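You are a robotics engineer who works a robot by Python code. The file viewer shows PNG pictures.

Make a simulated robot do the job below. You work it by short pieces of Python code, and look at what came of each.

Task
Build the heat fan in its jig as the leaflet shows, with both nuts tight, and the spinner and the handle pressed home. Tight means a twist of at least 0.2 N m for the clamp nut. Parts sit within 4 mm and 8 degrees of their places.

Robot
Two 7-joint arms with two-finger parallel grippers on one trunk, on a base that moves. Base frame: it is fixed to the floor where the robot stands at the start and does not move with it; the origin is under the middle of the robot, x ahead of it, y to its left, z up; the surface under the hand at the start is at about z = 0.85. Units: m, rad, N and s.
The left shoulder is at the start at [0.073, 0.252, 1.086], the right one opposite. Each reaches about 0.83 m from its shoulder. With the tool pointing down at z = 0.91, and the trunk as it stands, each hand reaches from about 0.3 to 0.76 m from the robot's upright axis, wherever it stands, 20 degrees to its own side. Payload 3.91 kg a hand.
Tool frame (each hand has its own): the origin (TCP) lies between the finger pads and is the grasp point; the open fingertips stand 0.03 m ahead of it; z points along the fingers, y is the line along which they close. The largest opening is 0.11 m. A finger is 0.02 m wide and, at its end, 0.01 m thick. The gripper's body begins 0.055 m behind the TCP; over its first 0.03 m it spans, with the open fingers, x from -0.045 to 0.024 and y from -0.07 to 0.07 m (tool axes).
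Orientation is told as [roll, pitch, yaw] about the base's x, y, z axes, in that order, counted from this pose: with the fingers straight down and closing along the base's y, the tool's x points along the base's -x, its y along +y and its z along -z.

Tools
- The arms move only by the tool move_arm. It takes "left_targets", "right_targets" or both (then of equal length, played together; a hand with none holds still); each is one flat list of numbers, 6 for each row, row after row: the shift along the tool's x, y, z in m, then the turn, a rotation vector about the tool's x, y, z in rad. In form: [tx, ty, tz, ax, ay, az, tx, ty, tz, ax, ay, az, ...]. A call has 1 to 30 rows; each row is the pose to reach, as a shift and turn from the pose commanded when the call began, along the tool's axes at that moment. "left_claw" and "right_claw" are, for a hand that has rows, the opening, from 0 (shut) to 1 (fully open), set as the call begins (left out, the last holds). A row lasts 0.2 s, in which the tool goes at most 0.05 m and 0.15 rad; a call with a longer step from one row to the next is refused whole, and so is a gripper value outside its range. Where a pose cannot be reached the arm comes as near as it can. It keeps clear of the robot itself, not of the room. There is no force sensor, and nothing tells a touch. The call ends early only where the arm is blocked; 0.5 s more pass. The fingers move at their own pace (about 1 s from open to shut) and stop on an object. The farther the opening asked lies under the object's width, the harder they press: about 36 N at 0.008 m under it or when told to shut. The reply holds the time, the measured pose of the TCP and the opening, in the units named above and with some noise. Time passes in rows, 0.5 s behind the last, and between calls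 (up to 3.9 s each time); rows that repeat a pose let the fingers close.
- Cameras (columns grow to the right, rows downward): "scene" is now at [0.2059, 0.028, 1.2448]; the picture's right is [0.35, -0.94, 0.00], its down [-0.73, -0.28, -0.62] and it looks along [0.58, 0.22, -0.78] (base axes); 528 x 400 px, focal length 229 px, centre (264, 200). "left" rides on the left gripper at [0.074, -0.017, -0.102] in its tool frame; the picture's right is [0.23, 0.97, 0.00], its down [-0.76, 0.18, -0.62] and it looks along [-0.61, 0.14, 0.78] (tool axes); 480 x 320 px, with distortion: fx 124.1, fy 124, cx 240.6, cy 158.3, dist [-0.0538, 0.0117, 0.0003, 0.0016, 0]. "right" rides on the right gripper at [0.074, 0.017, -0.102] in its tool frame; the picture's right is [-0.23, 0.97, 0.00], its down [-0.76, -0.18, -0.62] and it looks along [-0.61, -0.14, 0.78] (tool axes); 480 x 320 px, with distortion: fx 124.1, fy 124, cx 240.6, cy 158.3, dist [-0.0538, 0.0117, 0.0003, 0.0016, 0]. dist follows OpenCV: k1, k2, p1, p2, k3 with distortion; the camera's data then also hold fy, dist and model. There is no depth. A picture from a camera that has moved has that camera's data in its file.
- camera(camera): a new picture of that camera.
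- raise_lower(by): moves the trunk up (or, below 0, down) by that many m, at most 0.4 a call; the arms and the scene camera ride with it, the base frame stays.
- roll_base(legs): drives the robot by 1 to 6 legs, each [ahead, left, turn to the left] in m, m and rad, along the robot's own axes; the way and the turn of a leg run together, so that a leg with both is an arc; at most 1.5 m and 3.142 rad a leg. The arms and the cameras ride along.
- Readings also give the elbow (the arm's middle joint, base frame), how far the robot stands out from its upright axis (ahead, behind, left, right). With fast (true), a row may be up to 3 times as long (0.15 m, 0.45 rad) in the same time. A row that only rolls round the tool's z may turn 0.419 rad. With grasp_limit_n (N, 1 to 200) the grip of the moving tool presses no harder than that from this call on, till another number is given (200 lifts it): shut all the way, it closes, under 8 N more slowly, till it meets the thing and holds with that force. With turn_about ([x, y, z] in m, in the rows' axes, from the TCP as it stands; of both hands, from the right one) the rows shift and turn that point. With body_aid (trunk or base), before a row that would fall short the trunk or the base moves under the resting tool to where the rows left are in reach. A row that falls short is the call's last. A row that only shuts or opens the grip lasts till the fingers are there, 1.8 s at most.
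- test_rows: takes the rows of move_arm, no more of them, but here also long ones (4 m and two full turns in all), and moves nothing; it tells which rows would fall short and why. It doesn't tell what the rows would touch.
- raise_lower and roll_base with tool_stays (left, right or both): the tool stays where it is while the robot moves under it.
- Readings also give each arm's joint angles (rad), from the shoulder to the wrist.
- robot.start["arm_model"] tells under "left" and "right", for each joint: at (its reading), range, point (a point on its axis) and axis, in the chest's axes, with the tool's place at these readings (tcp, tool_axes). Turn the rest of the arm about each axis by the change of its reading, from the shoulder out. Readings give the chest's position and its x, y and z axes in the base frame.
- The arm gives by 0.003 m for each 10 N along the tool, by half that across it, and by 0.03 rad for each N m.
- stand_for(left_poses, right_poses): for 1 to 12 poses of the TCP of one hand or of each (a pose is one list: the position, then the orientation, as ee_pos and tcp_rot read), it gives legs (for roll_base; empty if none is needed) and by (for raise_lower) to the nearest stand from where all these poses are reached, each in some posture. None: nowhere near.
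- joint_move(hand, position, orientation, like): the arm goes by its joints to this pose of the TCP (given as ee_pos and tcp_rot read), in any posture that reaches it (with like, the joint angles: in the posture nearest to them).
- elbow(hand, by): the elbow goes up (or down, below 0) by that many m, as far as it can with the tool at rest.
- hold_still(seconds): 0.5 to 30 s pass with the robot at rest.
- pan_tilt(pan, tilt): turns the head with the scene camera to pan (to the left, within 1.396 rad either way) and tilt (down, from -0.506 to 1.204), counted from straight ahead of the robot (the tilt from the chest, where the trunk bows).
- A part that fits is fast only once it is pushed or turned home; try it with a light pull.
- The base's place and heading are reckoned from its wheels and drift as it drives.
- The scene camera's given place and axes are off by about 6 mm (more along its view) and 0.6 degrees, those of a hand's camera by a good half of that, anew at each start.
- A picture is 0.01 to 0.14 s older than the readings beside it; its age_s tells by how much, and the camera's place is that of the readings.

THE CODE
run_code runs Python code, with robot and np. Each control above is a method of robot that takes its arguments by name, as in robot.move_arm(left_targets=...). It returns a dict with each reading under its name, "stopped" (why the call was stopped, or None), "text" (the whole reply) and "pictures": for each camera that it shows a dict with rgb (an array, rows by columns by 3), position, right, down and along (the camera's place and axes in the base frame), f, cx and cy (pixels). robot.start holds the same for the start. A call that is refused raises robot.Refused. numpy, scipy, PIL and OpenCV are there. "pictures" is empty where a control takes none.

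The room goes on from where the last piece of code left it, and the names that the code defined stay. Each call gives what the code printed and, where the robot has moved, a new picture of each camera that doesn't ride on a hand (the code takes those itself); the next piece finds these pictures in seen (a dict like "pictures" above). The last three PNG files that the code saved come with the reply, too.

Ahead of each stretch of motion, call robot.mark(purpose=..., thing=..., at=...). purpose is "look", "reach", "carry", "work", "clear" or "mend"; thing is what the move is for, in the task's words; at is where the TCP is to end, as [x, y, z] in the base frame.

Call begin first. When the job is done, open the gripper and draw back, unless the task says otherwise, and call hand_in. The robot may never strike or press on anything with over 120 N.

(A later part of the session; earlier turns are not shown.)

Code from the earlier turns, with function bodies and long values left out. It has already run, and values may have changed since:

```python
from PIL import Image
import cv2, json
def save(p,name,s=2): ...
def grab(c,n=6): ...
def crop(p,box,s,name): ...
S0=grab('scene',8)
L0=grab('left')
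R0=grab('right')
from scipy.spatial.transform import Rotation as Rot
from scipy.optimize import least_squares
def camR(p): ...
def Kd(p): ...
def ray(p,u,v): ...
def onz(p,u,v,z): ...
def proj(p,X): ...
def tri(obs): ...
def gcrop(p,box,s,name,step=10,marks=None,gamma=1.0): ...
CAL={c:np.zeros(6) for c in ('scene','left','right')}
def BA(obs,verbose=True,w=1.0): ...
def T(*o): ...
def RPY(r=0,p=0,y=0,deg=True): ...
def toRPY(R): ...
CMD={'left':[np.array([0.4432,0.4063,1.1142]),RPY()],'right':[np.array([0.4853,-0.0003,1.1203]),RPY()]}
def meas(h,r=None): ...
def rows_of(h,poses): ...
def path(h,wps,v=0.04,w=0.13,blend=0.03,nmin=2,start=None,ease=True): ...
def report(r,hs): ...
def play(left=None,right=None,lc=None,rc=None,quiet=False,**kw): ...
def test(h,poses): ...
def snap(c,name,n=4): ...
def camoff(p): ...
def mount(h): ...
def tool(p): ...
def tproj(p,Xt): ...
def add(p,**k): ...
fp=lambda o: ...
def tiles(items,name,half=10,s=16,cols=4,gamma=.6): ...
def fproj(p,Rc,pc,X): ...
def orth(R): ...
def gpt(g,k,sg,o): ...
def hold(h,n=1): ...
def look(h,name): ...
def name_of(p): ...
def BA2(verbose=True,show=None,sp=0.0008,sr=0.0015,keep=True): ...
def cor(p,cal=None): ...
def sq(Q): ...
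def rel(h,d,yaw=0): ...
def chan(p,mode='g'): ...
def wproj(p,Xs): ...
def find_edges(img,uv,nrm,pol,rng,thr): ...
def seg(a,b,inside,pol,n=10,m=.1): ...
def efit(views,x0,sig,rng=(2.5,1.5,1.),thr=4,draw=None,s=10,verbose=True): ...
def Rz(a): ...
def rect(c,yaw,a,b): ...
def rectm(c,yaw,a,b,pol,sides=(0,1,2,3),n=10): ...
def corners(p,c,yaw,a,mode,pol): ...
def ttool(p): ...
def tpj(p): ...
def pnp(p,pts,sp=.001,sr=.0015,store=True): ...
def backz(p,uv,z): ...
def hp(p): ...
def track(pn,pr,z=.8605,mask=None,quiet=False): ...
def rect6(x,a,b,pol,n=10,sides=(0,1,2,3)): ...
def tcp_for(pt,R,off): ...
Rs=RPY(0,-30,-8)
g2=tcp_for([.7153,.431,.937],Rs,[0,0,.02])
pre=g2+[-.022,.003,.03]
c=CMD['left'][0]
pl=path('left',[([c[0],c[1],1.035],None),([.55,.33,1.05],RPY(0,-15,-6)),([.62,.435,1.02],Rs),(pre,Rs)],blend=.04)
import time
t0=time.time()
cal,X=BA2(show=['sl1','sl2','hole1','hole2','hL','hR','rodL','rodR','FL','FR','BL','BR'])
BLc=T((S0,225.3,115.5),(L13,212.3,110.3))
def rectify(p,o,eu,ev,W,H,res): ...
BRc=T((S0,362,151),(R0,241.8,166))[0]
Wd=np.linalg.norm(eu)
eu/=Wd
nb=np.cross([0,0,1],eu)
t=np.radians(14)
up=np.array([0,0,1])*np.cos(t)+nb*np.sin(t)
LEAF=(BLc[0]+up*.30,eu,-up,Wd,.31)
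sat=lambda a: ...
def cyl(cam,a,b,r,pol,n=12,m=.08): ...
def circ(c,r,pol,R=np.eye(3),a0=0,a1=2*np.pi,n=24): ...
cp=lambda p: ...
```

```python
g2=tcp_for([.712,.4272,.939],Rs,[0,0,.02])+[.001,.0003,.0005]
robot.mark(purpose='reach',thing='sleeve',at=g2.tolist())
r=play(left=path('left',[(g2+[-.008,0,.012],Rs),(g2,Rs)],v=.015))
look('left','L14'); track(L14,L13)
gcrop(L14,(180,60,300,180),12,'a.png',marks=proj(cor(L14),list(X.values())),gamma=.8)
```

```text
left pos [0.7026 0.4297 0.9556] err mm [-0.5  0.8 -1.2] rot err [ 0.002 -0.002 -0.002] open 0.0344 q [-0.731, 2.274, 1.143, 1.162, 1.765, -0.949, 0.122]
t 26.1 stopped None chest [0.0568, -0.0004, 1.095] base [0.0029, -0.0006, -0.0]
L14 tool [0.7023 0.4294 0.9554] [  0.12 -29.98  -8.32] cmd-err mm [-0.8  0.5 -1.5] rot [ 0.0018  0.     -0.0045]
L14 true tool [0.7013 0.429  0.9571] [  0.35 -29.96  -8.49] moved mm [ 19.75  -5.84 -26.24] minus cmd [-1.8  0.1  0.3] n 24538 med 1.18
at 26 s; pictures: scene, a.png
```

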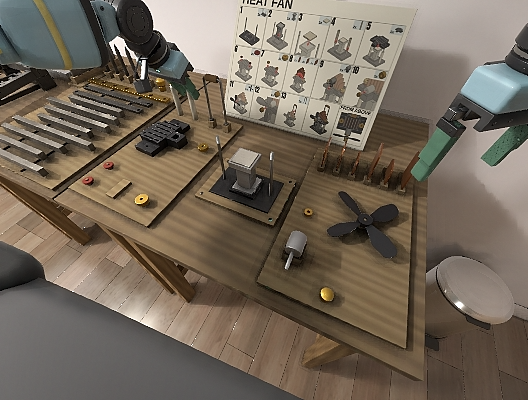

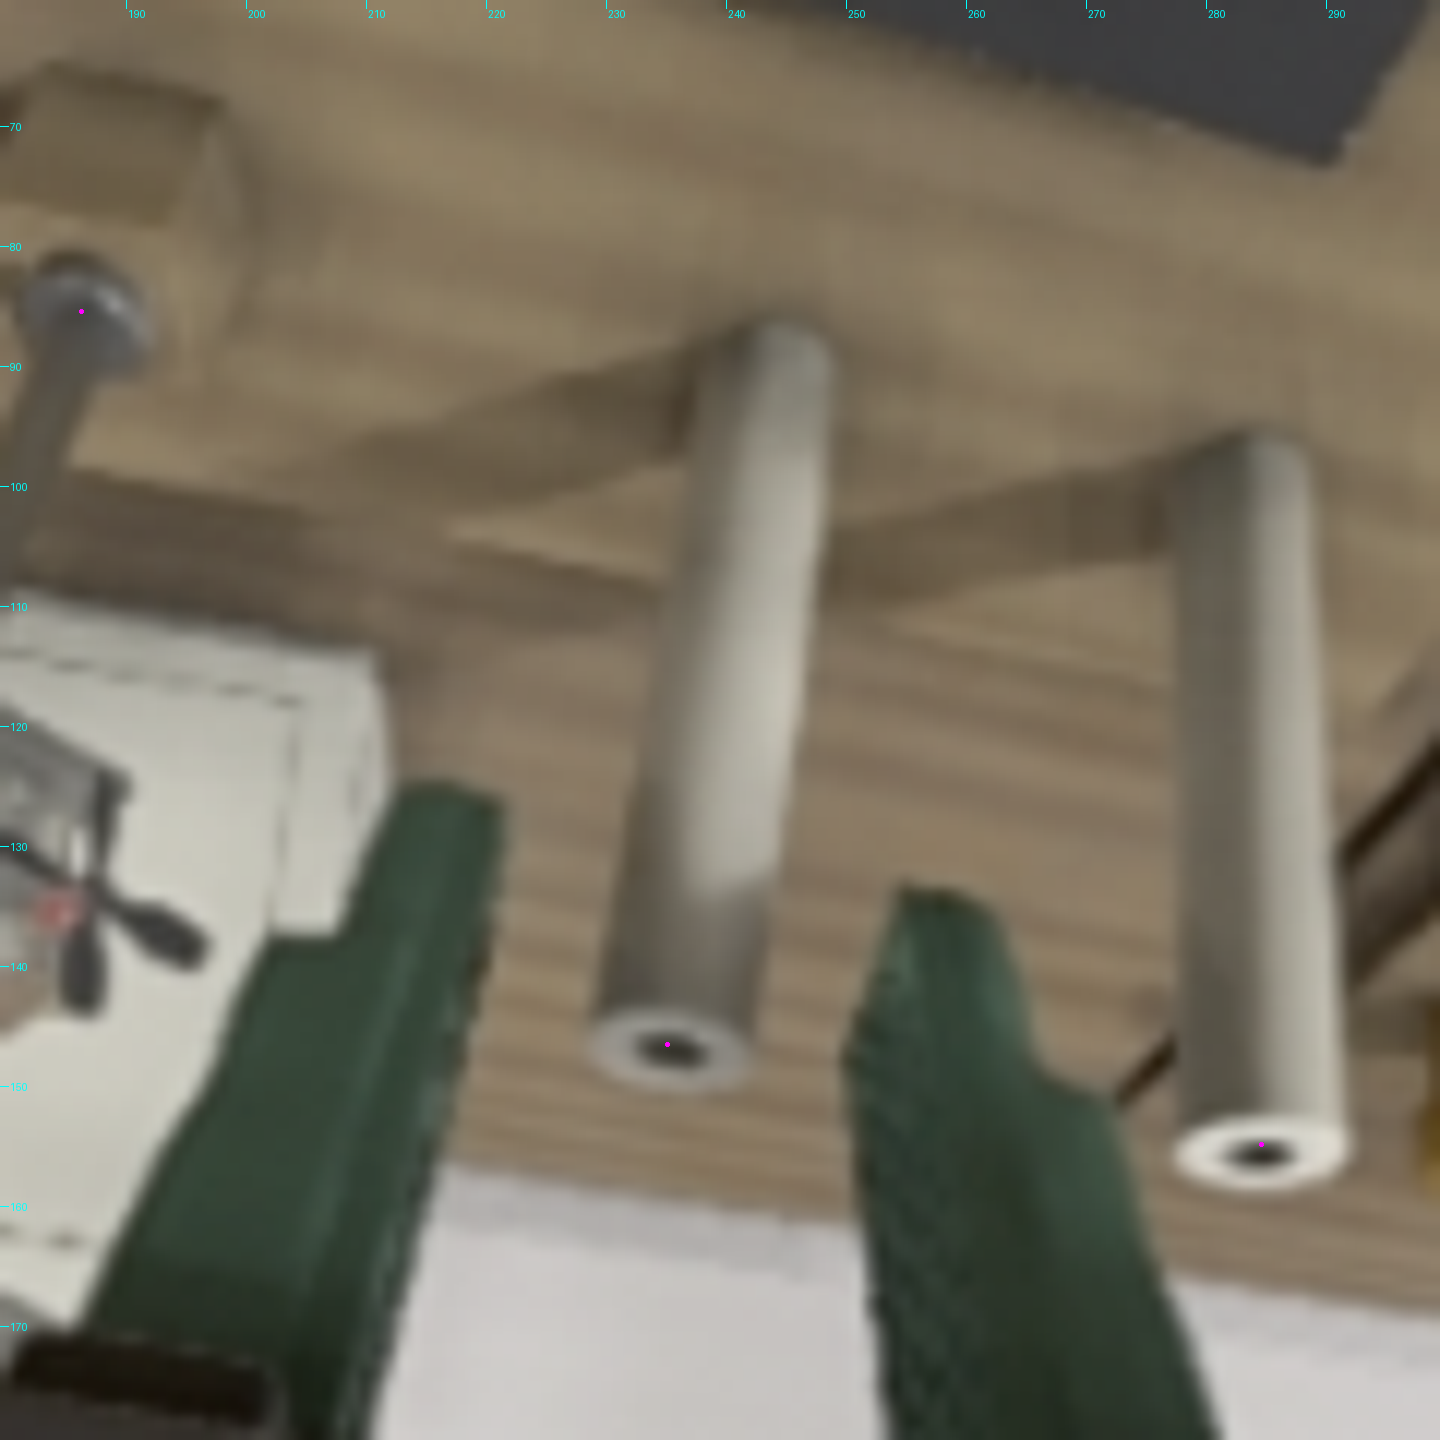

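```python
pnp(L14,dict(sl2=(235.4,147.1),sl1=(284.4,155.7),hL=(186.5,85.7)))
a,b=ttool(L14); print('top in tool',b.T@(X['sl2']-a),'foot',b.T@(np.array([.712,.4272,.86])-a))
r=play(left=hold('left'),lc=0.0,grasp_limit_n=20)
look('left','L15'); track(L15,L14)
gcrop(L15,(180,60,300,180),12,'a.png',marks=proj(cor(L15),list(X.values())),gamma=.8)
```

```text
L14 shift [-1.2 -0.4  1. ] [-0.0003 -0.0002  0.0002] {'sl2': (-0.3, 0.1), 'sl1': (0.3, -0.1), 'hL': (-0.0, 0.0)}
  true tool [0.7012 0.429  0.9564] [  0.1 -30.   -8.3] minus cmd [-1.9  0.1 -0.4]
top in tool [-0.0035 -0.0008  0.0142] foot [ 0.0387 -0.0003  0.089 ]
left pos [0.7027 0.4293 0.9559] err mm [-0.4  0.4 -0.9] rot err [ 0.002 -0.002 -0.002] open 0.0142 q [-0.731, 2.276, 1.141, 1.162, 1.765, -0.949, 0.122]
t 27.5 stopped None chest [0.0567, -0.0005, 1.095] base [0.0029, -0.0006, -0.0]
L15 tool [0.7024 0.4289 0.9556] [  0.13 -30.01  -8.33] cmd-err mm [-0.7 -0.  -1.2] rot [ 0.0019 -0.0004 -0.0046]
L15 true tool [0.7015 0.4284 0.9566] [  0.14 -30.01  -8.3 ] moved mm [ 0.26 -0.58  0.2 ] minus cmd [-1.6 -0.5 -0.2] n 26634 med 0.28
at 28 s; pictures: scene, a.png
```

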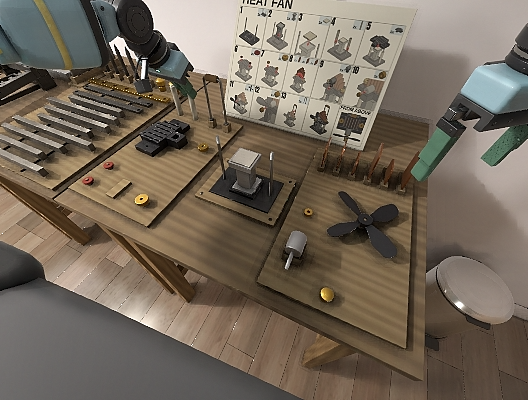

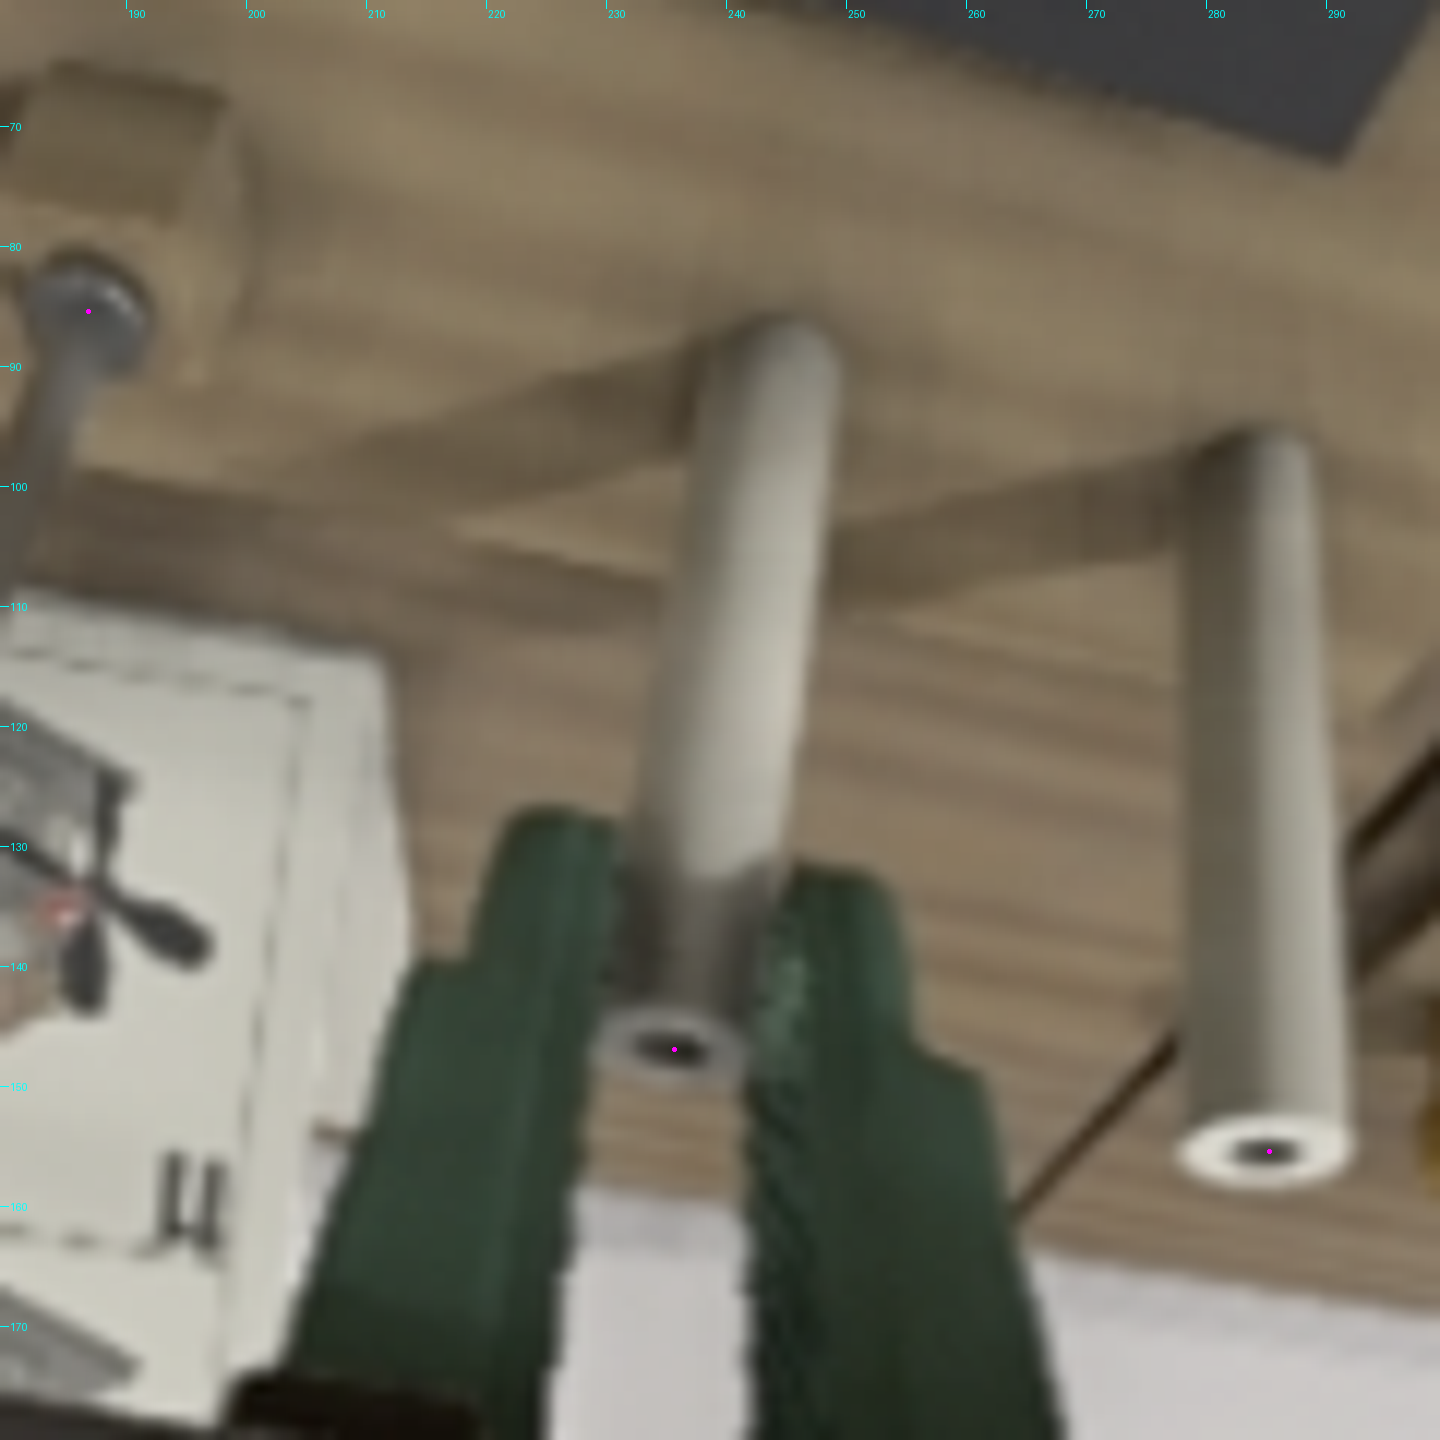

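```python
a,b=ttool(L15); FOOT=b.T@(np.array([.712,.4272,.860])-a); FOOT[1]=0; print(FOOT)
Rj=RPY(0,-30,-22)
h=tcp_for(X['rodR']+[0,0,.007],Rj,FOOT); c=CMD['left'][0]
pl=path('left',[(c+[0,0,.05],None)],v=.02,ease=True)[:-1]
pl=pl+path('left',[(c+[0,0,.115],None),([.60,.40,1.115],RPY(0,-30,-12)),([h[0],h[1],1.125],Rj),(h,Rj)],start=pl[-1],blend=.03)
print(len(pl)); test('left',pl)
robot.mark(purpose='carry',thing='sleeve',at=(h-[0,0,.121]).tolist())
r=play(left=pl)
look('left','L16');snap('scene','S16');snap('right','R16')
gcrop(L16,(170,0,330,160),9,'a.png',marks=proj(cor(L16),list(X.values())),gamma=.8)
gcrop(S16,(240,100,300,180),16,'b.png',marks=proj(cor(S16),list(X.values())),gamma=.8)
gcrop(R16,(330,130,420,220),14,'c.png',marks=proj(cor(R16),list(X.values())),gamma=.8)
```

```text
[0.0391 0.     0.089 ]
19
every row is in reach
left pos [0.5015 0.1295 1.0812] err mm [ 0.  -0.5 -0.3] rot err [ 0.004 -0.001 -0.001] open 0.0141 q [-0.349, 2.435, 1.274, 2.044, 1.679, -1.176, 0.953]
t 31.8 stopped None chest [0.0565, 0.0001, 1.0962] base [0.0029, -0.0006, -0.0]
L16 tool [0.5019 0.1296 1.0807] [  0.33 -29.87 -22.28] cmd-err mm [ 0.4 -0.4 -0.8] rot [ 0.0055  0.0002 -0.002 ]
at 32 s; pictures: scene, a.png, b.png, c.png
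```

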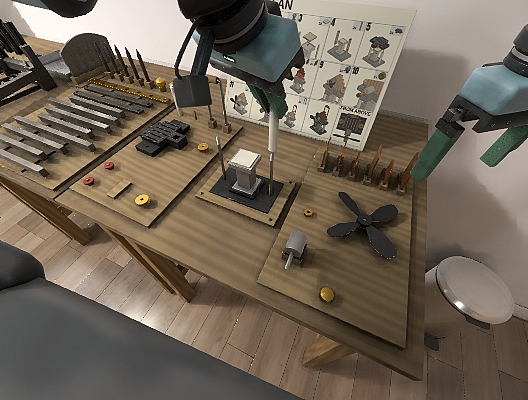

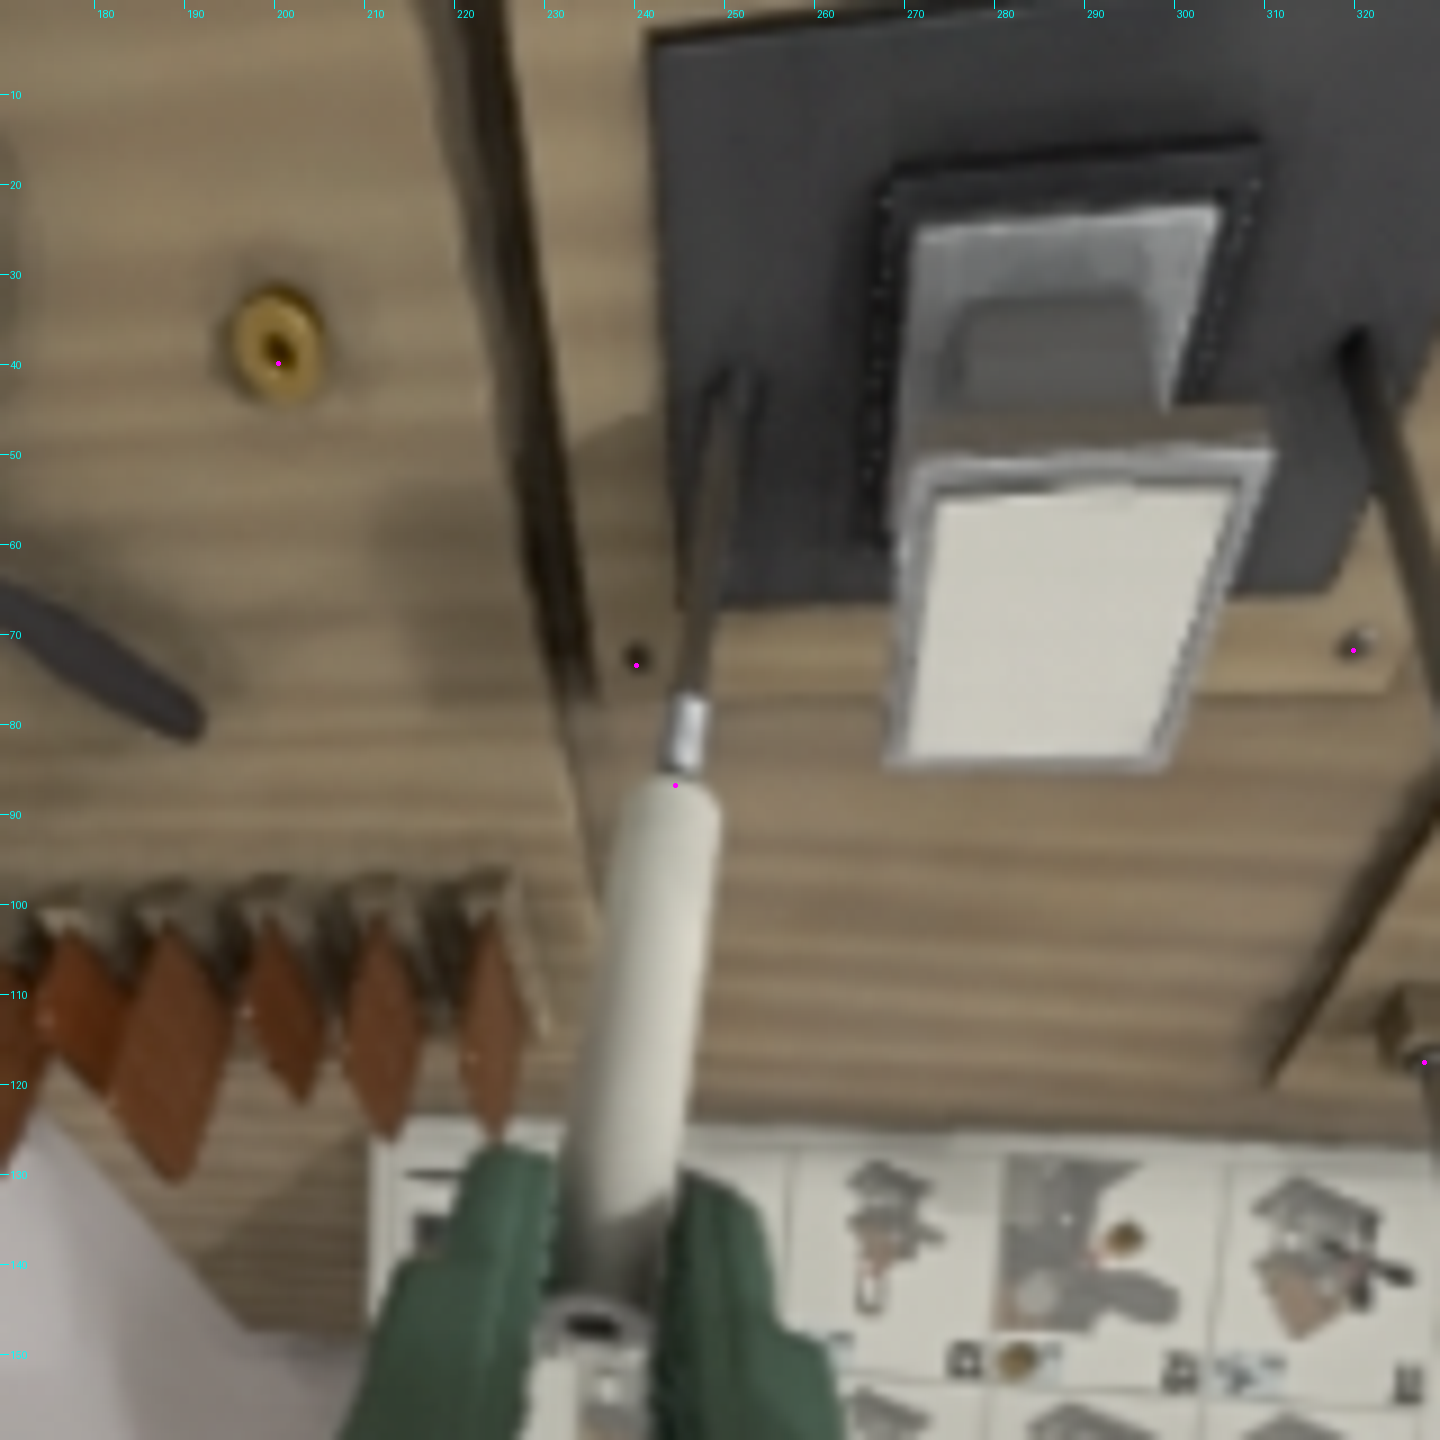

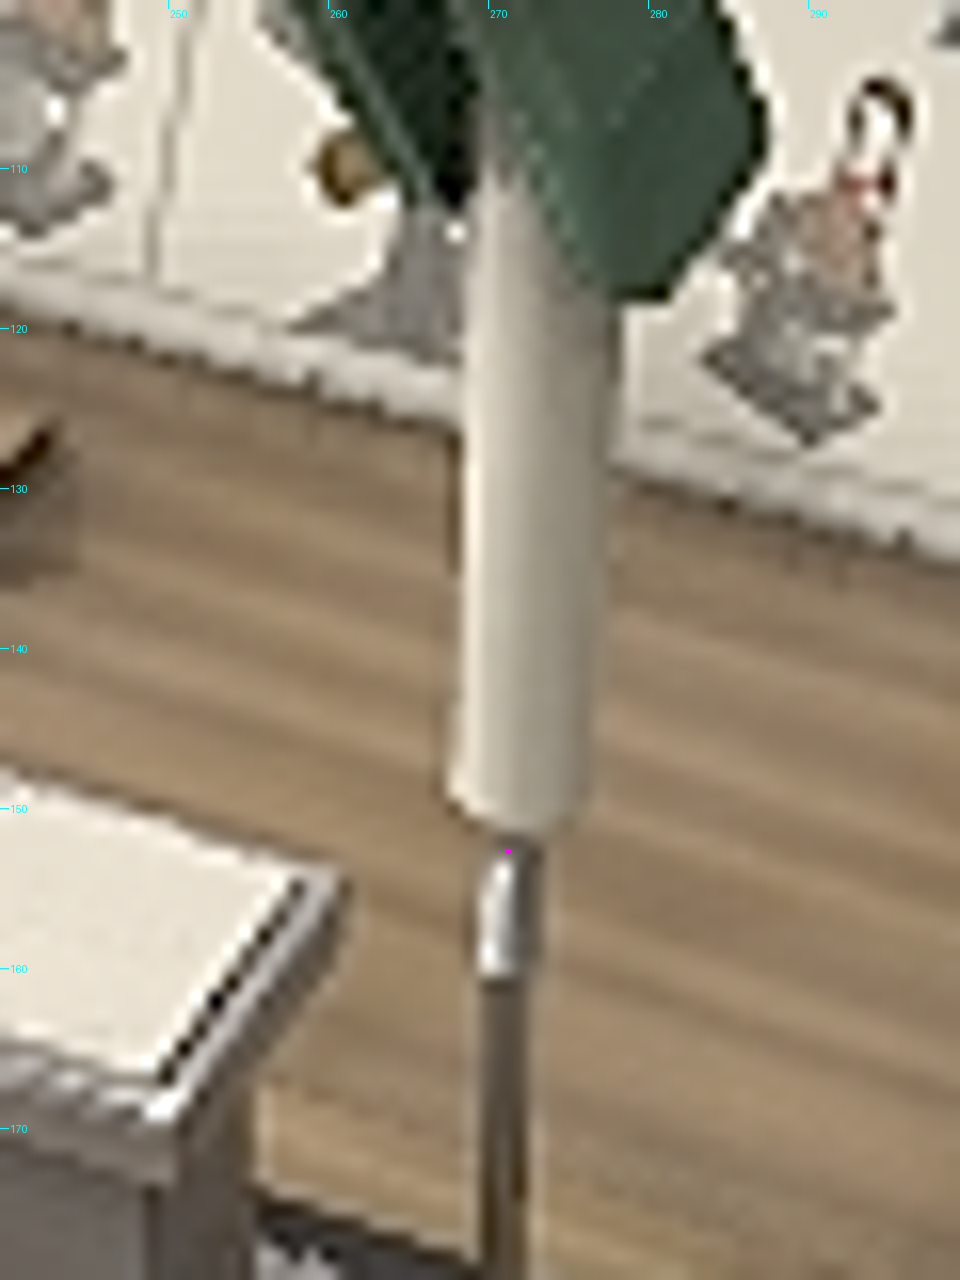

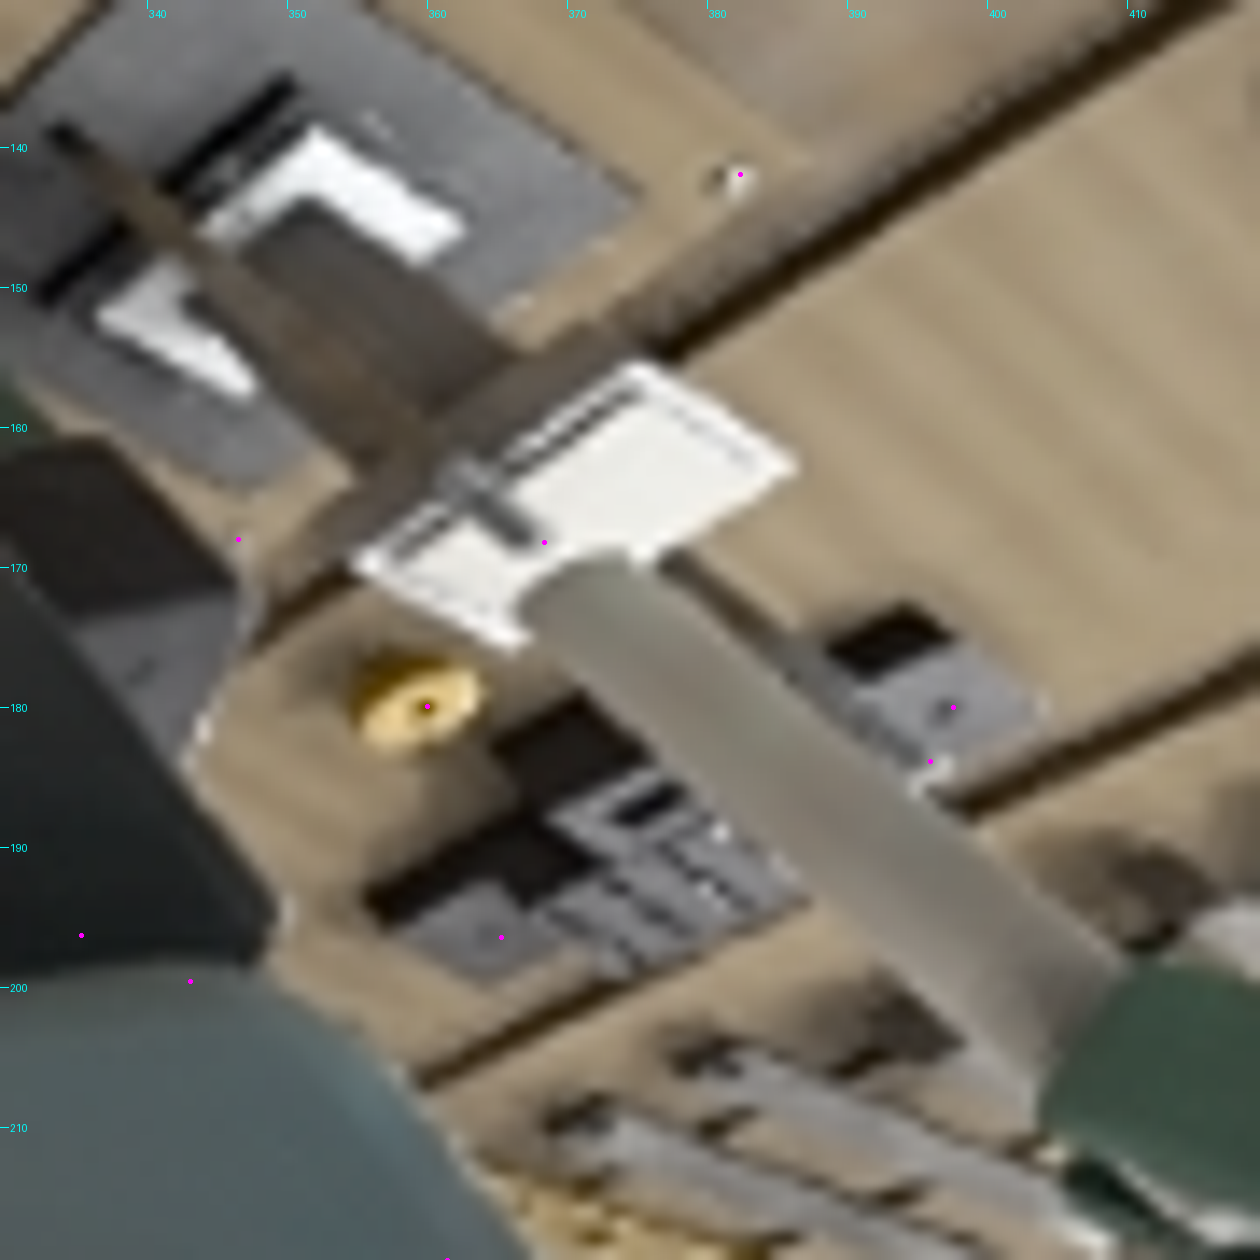

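```python
def platem(x,cam,n=14):
    cx,cy,yaw,a,b,z0,z1=x[:7]; Q=rect(np.array([cx,cy,0]),yaw,a,b); out=[]
    for i in range(4):
        A,B=Q[i].copy(),Q[(i+1)%4].copy(); mid=(A+B)/2; z=z0 if (cam-mid)[:2]@(mid-[cx,cy,0])[:2]>0 else z1
        A[2]=B[2]=z; out.append(seg(A,B,[cx,cy,z],1,n,.05))
    return np.vstack(out)
def vismask(p,M,boxes):
    return M
rb=lambda a:(a[...,0]*1.0+a[...,1]*.3-a[...,2]*.6)
PV=[S0,R0,L0,L1,R1,L4,L5,L8,L9]
PL=efit([(p,rb,(lambda c:lambda x:platem(x,c))(cp(p))) for p in PV],[.5156,.182,np.radians(-4.6),.045,.07,.8605,.8635],[.002,.002,.02,.002,.002,.002,.002],thr=6,draw='a.png',rng=(1.5,1,.8))
print(np.degrees(PL[2]))
```

```text
fit [ 0.5159  0.1818 -0.0789  0.0456  0.0704  0.8602  0.8617] sd [0.0001 0.     0.0008 0.0001 0.0001 0.0002 0.0002] n [55, 56, 51, 33, 49, 40, 38, 41, 41] rms px 0.22
-4.521763051822609
at 32 s; pictures: a.png
```

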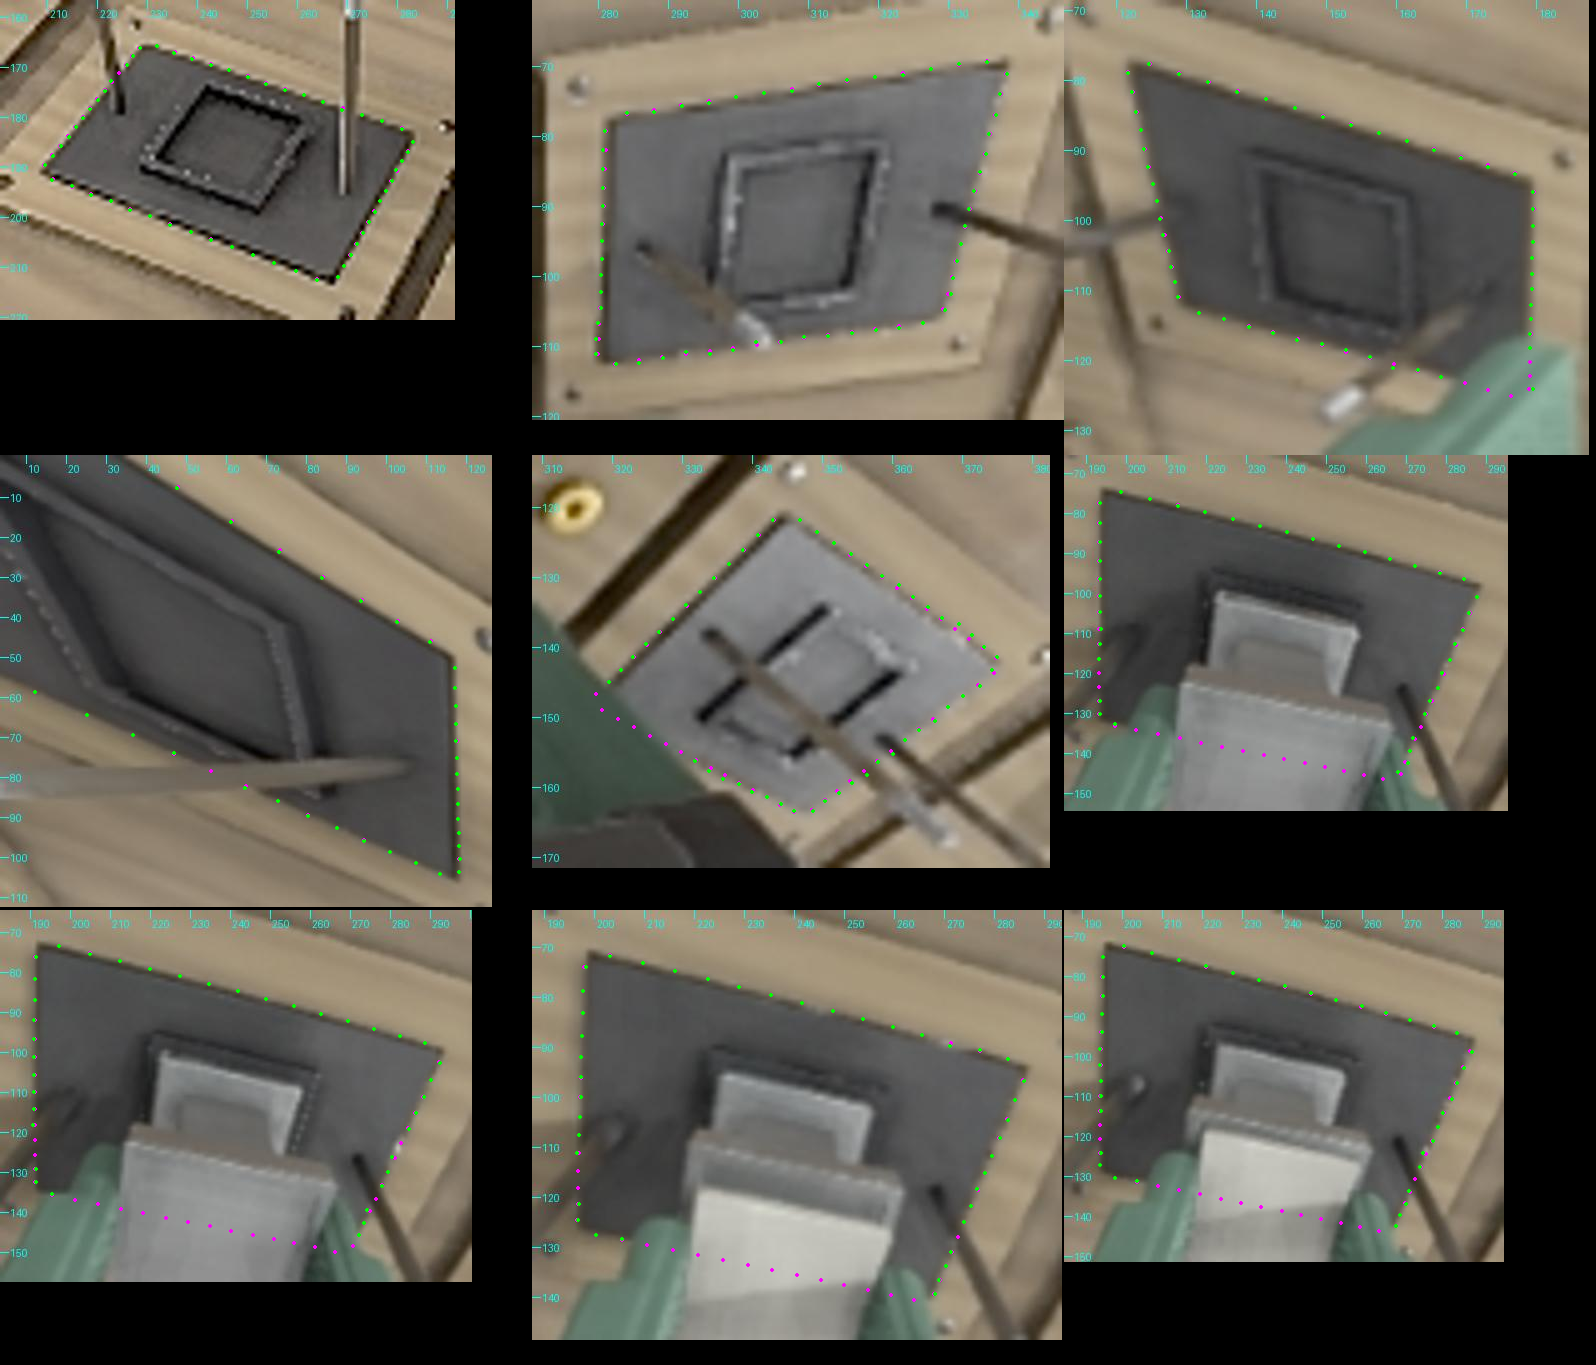

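```python
JC=np.array([PL[0],PL[1],0]);JYr=PL[2];JY=np.degrees(JYr);RJ=Rz(JYr)
def J(x,y,z): return JC+RJ@np.array([x,y,0])+[0,0,z]
RODZ=.9774; RODR=J(0,-.056,RODZ);RODL=J(0,.056,RODZ); print(RODR,RODL)
def loc(p,extra=(),pts=None,draw=None,sp=.001,sr=.0015,rng=(2.5,1.2,.8),plate=True,quiet=False):
    R=orth(camR(p)); c0=cp(p)
    def pj(e,Xs):
        c=CAL[p['cam']]+e; return fproj(p,R@Rot.from_rotvec(c[3:]).as_matrix(),np.array(p['position'])+R@c[:3],np.atleast_2d(Xs))
    Ms=([(rb,platem(PL,c0,20))] if plate else [])+list(extra); imgs=[chan(p,m) for m,M in Ms]; e=p.get('e',np.zeros(6)).copy(); sig=np.r_[[sp]*3,[sr]*3]
    if pts: Xp=np.array([X[k] for k in pts]); up=np.array(list(pts.values()))
    for rg in rng:
        ms=[]
        for (m,M),img in zip(Ms,imgs):
            uv=pj(e,M[:,:3]); tg=pj(e,M[:,3:6])-uv; tg/=np.linalg.norm(tg,axis=1)[:,None]; n=np.c_[-tg[:,1],tg[:,0]]; n*=np.sign(((uv-pj(e,M[:,6:9]))*n).sum(1))[:,None]
            q,ok=find_edges(img,uv,n,M[:,9],rg,5); ms.append((M[ok,:3],q[ok],n[ok]))
        def f(e): return np.concatenate([((pj(e,A)-q)*n).sum(1)/.3 for A,q,n in ms]+([(pj(e,Xp)-up).ravel()/.25] if pts else [])+[e/sig])
        s=least_squares(f,e,x_scale=sig,loss='cauchy' if rg<2 else 'soft_l1',f_scale=1.5); e=s.x
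    p['e']=e
    if not quiet:
        print(name_of(p),'shift',np.round(R@e[:3]*1e3,1),np.round(R@e[3:],4),'n',[len(m[0]) for m in ms],'med px %.2f'%(.3*np.median(np.abs(s.fun[:-6]))),np.round(pj(e,Xp)-up,1).tolist() if pts else '')
        if p['cam']!='scene': a,b=ttool(p); print('  true tool',a,np.round(np.degrees(toRPY(b)),2),'minus cmd',np.round((a-p['cmd'][p['cam']][0])*1e3,1))
MOD=np.array([.5153,.1811,.9466]); modM=('g',rectm(MOD,-.096,.0201,.0201,-1))
loc(L16,[modM],dict(collar=(200.5,38.3),BR=(240.3,72.6),BL=(320.1,71.3)))
loc(S16); track(R16,R1); print(R16['e'],R1['e']); loc(R16,pts=None)
def lateral(p,a,b,r,mode,pol,rng=(1.5,1,.8),thr=2.5,draw=None):
    """sideways offsets (as this camera sees them) of the two ends of an upright cylinder"""
    a,b=np.array(a),np.array(b); c=cp(p); v=(a-c)*[1,1,0]; v/=np.linalg.norm(v); n=np.array([-v[1],v[0],0])
    x=efit([(p,mode,lambda x:cyl(c,a+n*x[0],b+n*x[1],x[2],pol,16,.03))],[0,0,r],[.003,.003,.0004],rng=rng,thr=thr,verbose=False,draw=draw)
    return n,x
def footfit(views,foot,L,r=.007):
    A=[];b0=[];b1=[]
    for p,mode,pol in views:
        n,x=lateral(p,foot,foot+[0,0,L],r,mode,pol); print(name_of(p),'normal',np.round(n,2),'foot,top,r mm',np.round(x*1e3,2)); A.append(n[:2]);b0.append(x[0]);b1.append(x[1])
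    s0=np.linalg.lstsq(np.array(A),np.array(b0),rcond=None)[0]; s1=np.linalg.lstsq(np.array(A),np.array(b1),rcond=None)[0]
    print('foot off mm',np.round(s0*1e3,2),'top off',np.round(s1*1e3,2),'res',np.round((np.array(A)@s0-b0)*1e3,2)); return s0
footfit([(L16,'g',-1),(S16,'g',-1),(R16,'g',0)],RODR+[0,0,.008],.04)
footfit([(L16,'b',-1),(S16,'b',-1),(R16,'b',0)],RODR+[0,0,.008],.04)
for p in (L16,S16,R16): print(name_of(p),'rod',np.round(lateral(p,RODR-[0,0,.05],RODR-[0,0,.018],.003,rb,1)[1]*1e3,2))
a,b=ttool(L16); print('foot by hand', (a+b@FOOT-RODR)*1e3)
```

```text
[0.5114 0.126  0.9774] [0.5203 0.2377 0.9774]
L16 shift [-0.3 -0.4 -0.4] [-0.0016 -0.0057  0.0016] n [45, 40] med px 0.18 [[-0.0, 0.4], [0.0, -0.0], [0.2, -0.3]]
  true tool [0.502  0.1293 1.081 ] [  0.38 -30.21 -22.21] minus cmd [ 0.5 -0.7 -0.5]
S16 shift [0.2 0.2 0.1] [ 0.0004  0.0001 -0.    ] n [73] med px 0.08 
R16 true tool [ 0.5287 -0.1408  1.0402] [ 0.06 -0.04 35.02] moved mm [-0.2  -0.31 -0.33] minus cmd [-0.5  0.2 -0.1] n 11334 med 0.67
[-0.0006 -0.0001 -0.0004 -0.0006  0.0022 -0.0002] [ 0.0001  0.0004  0.0004 -0.0001  0.0007  0.0003]
R16 shift [-0.2  0.9 -0.2] [-0.0002  0.0004 -0.0003] n [61] med px 0.11 
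  true tool [ 0.5286 -0.1395  1.0397] [-0.02  0.04 34.92] minus cmd [-0.6  1.5 -0.6]
L16 normal [0.27 0.96 0.  ] foot,top,r mm [-0.27 -0.48  7.36]
S16 normal [-0.3   0.95  0.  ] foot,top,r mm [ 0.56 -0.35  6.  ]
R16 normal [-0.98  0.19  0.  ] foot,top,r mm [-1.19 -2.13  7.87]
foot off mm [0.84 0.12] top off [ 1.75 -0.44] res [ 0.61 -0.7   0.39]
L16 normal [0.27 0.96 0.  ] foot,top,r mm [-0.28 -0.39  7.32]
S16 normal [-0.3   0.95  0.  ] foot,top,r mm [ 0.46 -0.39  6.07]
R16 normal [-0.98  0.19  0.  ] foot,top,r mm [-1.19 -2.13  7.86]
foot off mm [0.85 0.07] top off [ 1.78 -0.42] res [ 0.58 -0.66  0.36]
L16 rod [-1.42  0.22  3.02]
S16 rod [-0.51  0.06  2.75]
R16 rod [-0.01 -0.45  3.01]
foot by hand [ 0.9072 -0.2785  7.0263]
at 32 s; pictures: none, as the robot has not moved
```

```python
a=rel('left',[-.0009,.0002,-.004])
r=play(left=path('left',[a,(a[0]+[0,0,-.008],None)],v=.004))
look('left','L17');snap('scene','S17');snap('right','R17')
loc(L17,[modM]); a,b=ttool(L17); print('foot by hand', (a+b@FOOT-RODR)*1e3)
def pair(items,name,gamma=.8):
    ims=[]
    for p,box,s in items: gcrop(p,box,s,'tmp_.jpg',gamma=gamma); ims.append(Image.open('tmp_.jpg').convert('RGB'))
    im=Image.new('RGB',(sum(i.width for i in ims),max(i.height for i in ims))); x=0
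    for i in ims: im.paste(i,(x,0)); x+=i.width
    im.save(name)
pair([(L17,(220,60,270,155),10),(S17,(255,105,295,180),12),(R17,(350,150,400,210),12)],'a.png')
```

```text
left pos [0.4995 0.1293 1.0682] err mm [-1.1 -0.9 -1.3] rot err [ 0.003 -0.003 -0.002] open 0.0141 q [-0.36, 2.429, 1.255, 2.07, 1.648, -1.155, 0.977]
t 33.0 stopped None chest [0.0565, 0.0002, 1.0962] base [0.0029, -0.0006, -0.0]
L17 tool [0.5005 0.1305 1.0683] [  0.38 -29.97 -22.2 ] cmd-err mm [-0.1  0.3 -1.2] rot [ 0.0055 -0.0017 -0.0002]
L17 shift [-0.3 -0.7 -0.3] [-0.0009 -0.0022  0.    ] n [56, 40] med px 0.16 
  true tool [0.5003 0.1298 1.0683] [  0.38 -30.11 -22.2 ] minus cmd [-0.3 -0.4 -1.2]
foot by hand [-0.9359  0.2189 -5.6921]
at 33 s; pictures: scene, a.png
```

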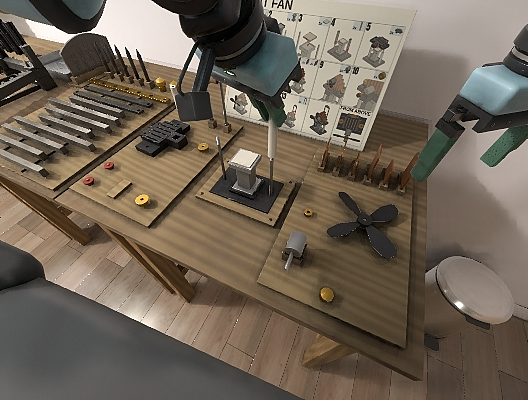

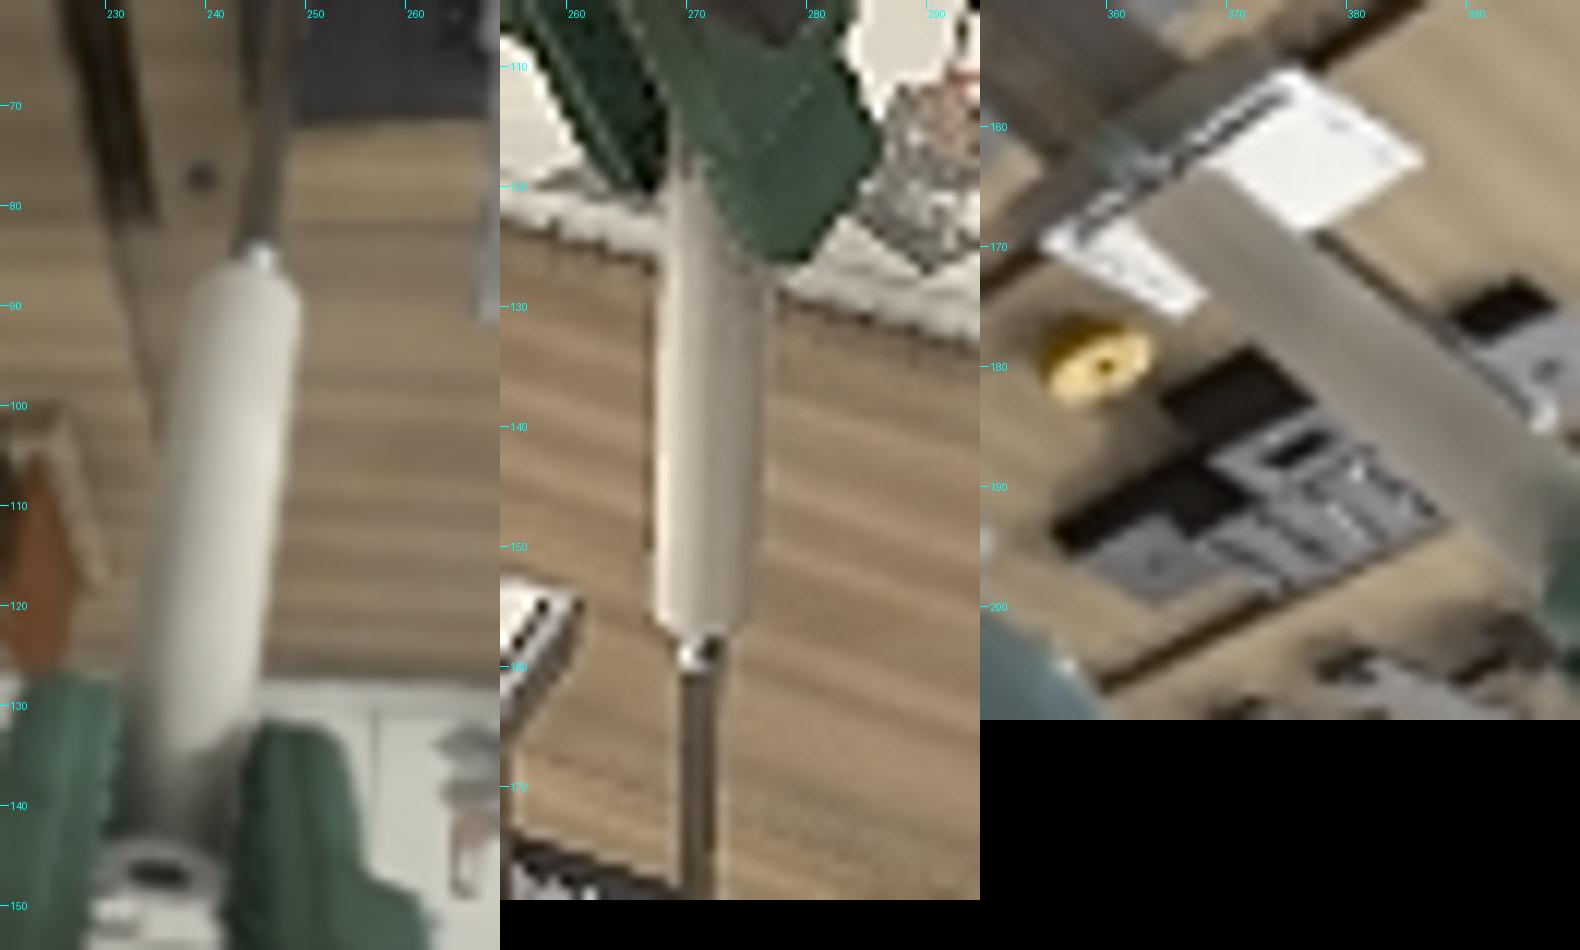

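```python
a=rel('left',[.0006,0,-.100])
pl=path('left',[rel('left',[.0006,0,-.02]),a,(a[0]+[0,0,-.0085],None)],v=.016)
r=play(left=pl)
look('left','L18');snap('scene','S18')
loc(L18); a,b=ttool(L18); print('foot by hand', a+b@FOOT)
pair([(L18,(200,50,300,165),8),(S18,(235,130,300,210),12)],'a.png')
```

```text
left pos [0.5015 0.1303 0.962 ] err mm [0.3 0.1 1. ] rot err [ 0.001 -0.003 -0.001] open 0.0141 q [-0.524, 2.431, 1.131, 2.173, 1.34, -1.026, 1.159]
t 35.3 stopped None chest [0.0559, -0.0003, 1.093] base [0.0029, -0.0006, -0.0]
L18 tool [0.4991 0.1308 0.9633] [  0.13 -29.95 -22.2 ] cmd-err mm [-2.1  0.6  2.3] rot [ 0.0021  0.     -0.0024]
L18 shift [ 2.3 -0.4 -1.9] [ 0.     -0.0005  0.0006] n [61] med px 0.10 
  true tool [0.5014 0.1304 0.9615] [  0.15 -29.98 -22.18] minus cmd [0.3 0.2 0.4]
foot by hand [0.5113 0.1267 0.8648]
at 35 s; pictures: scene, a.png
```

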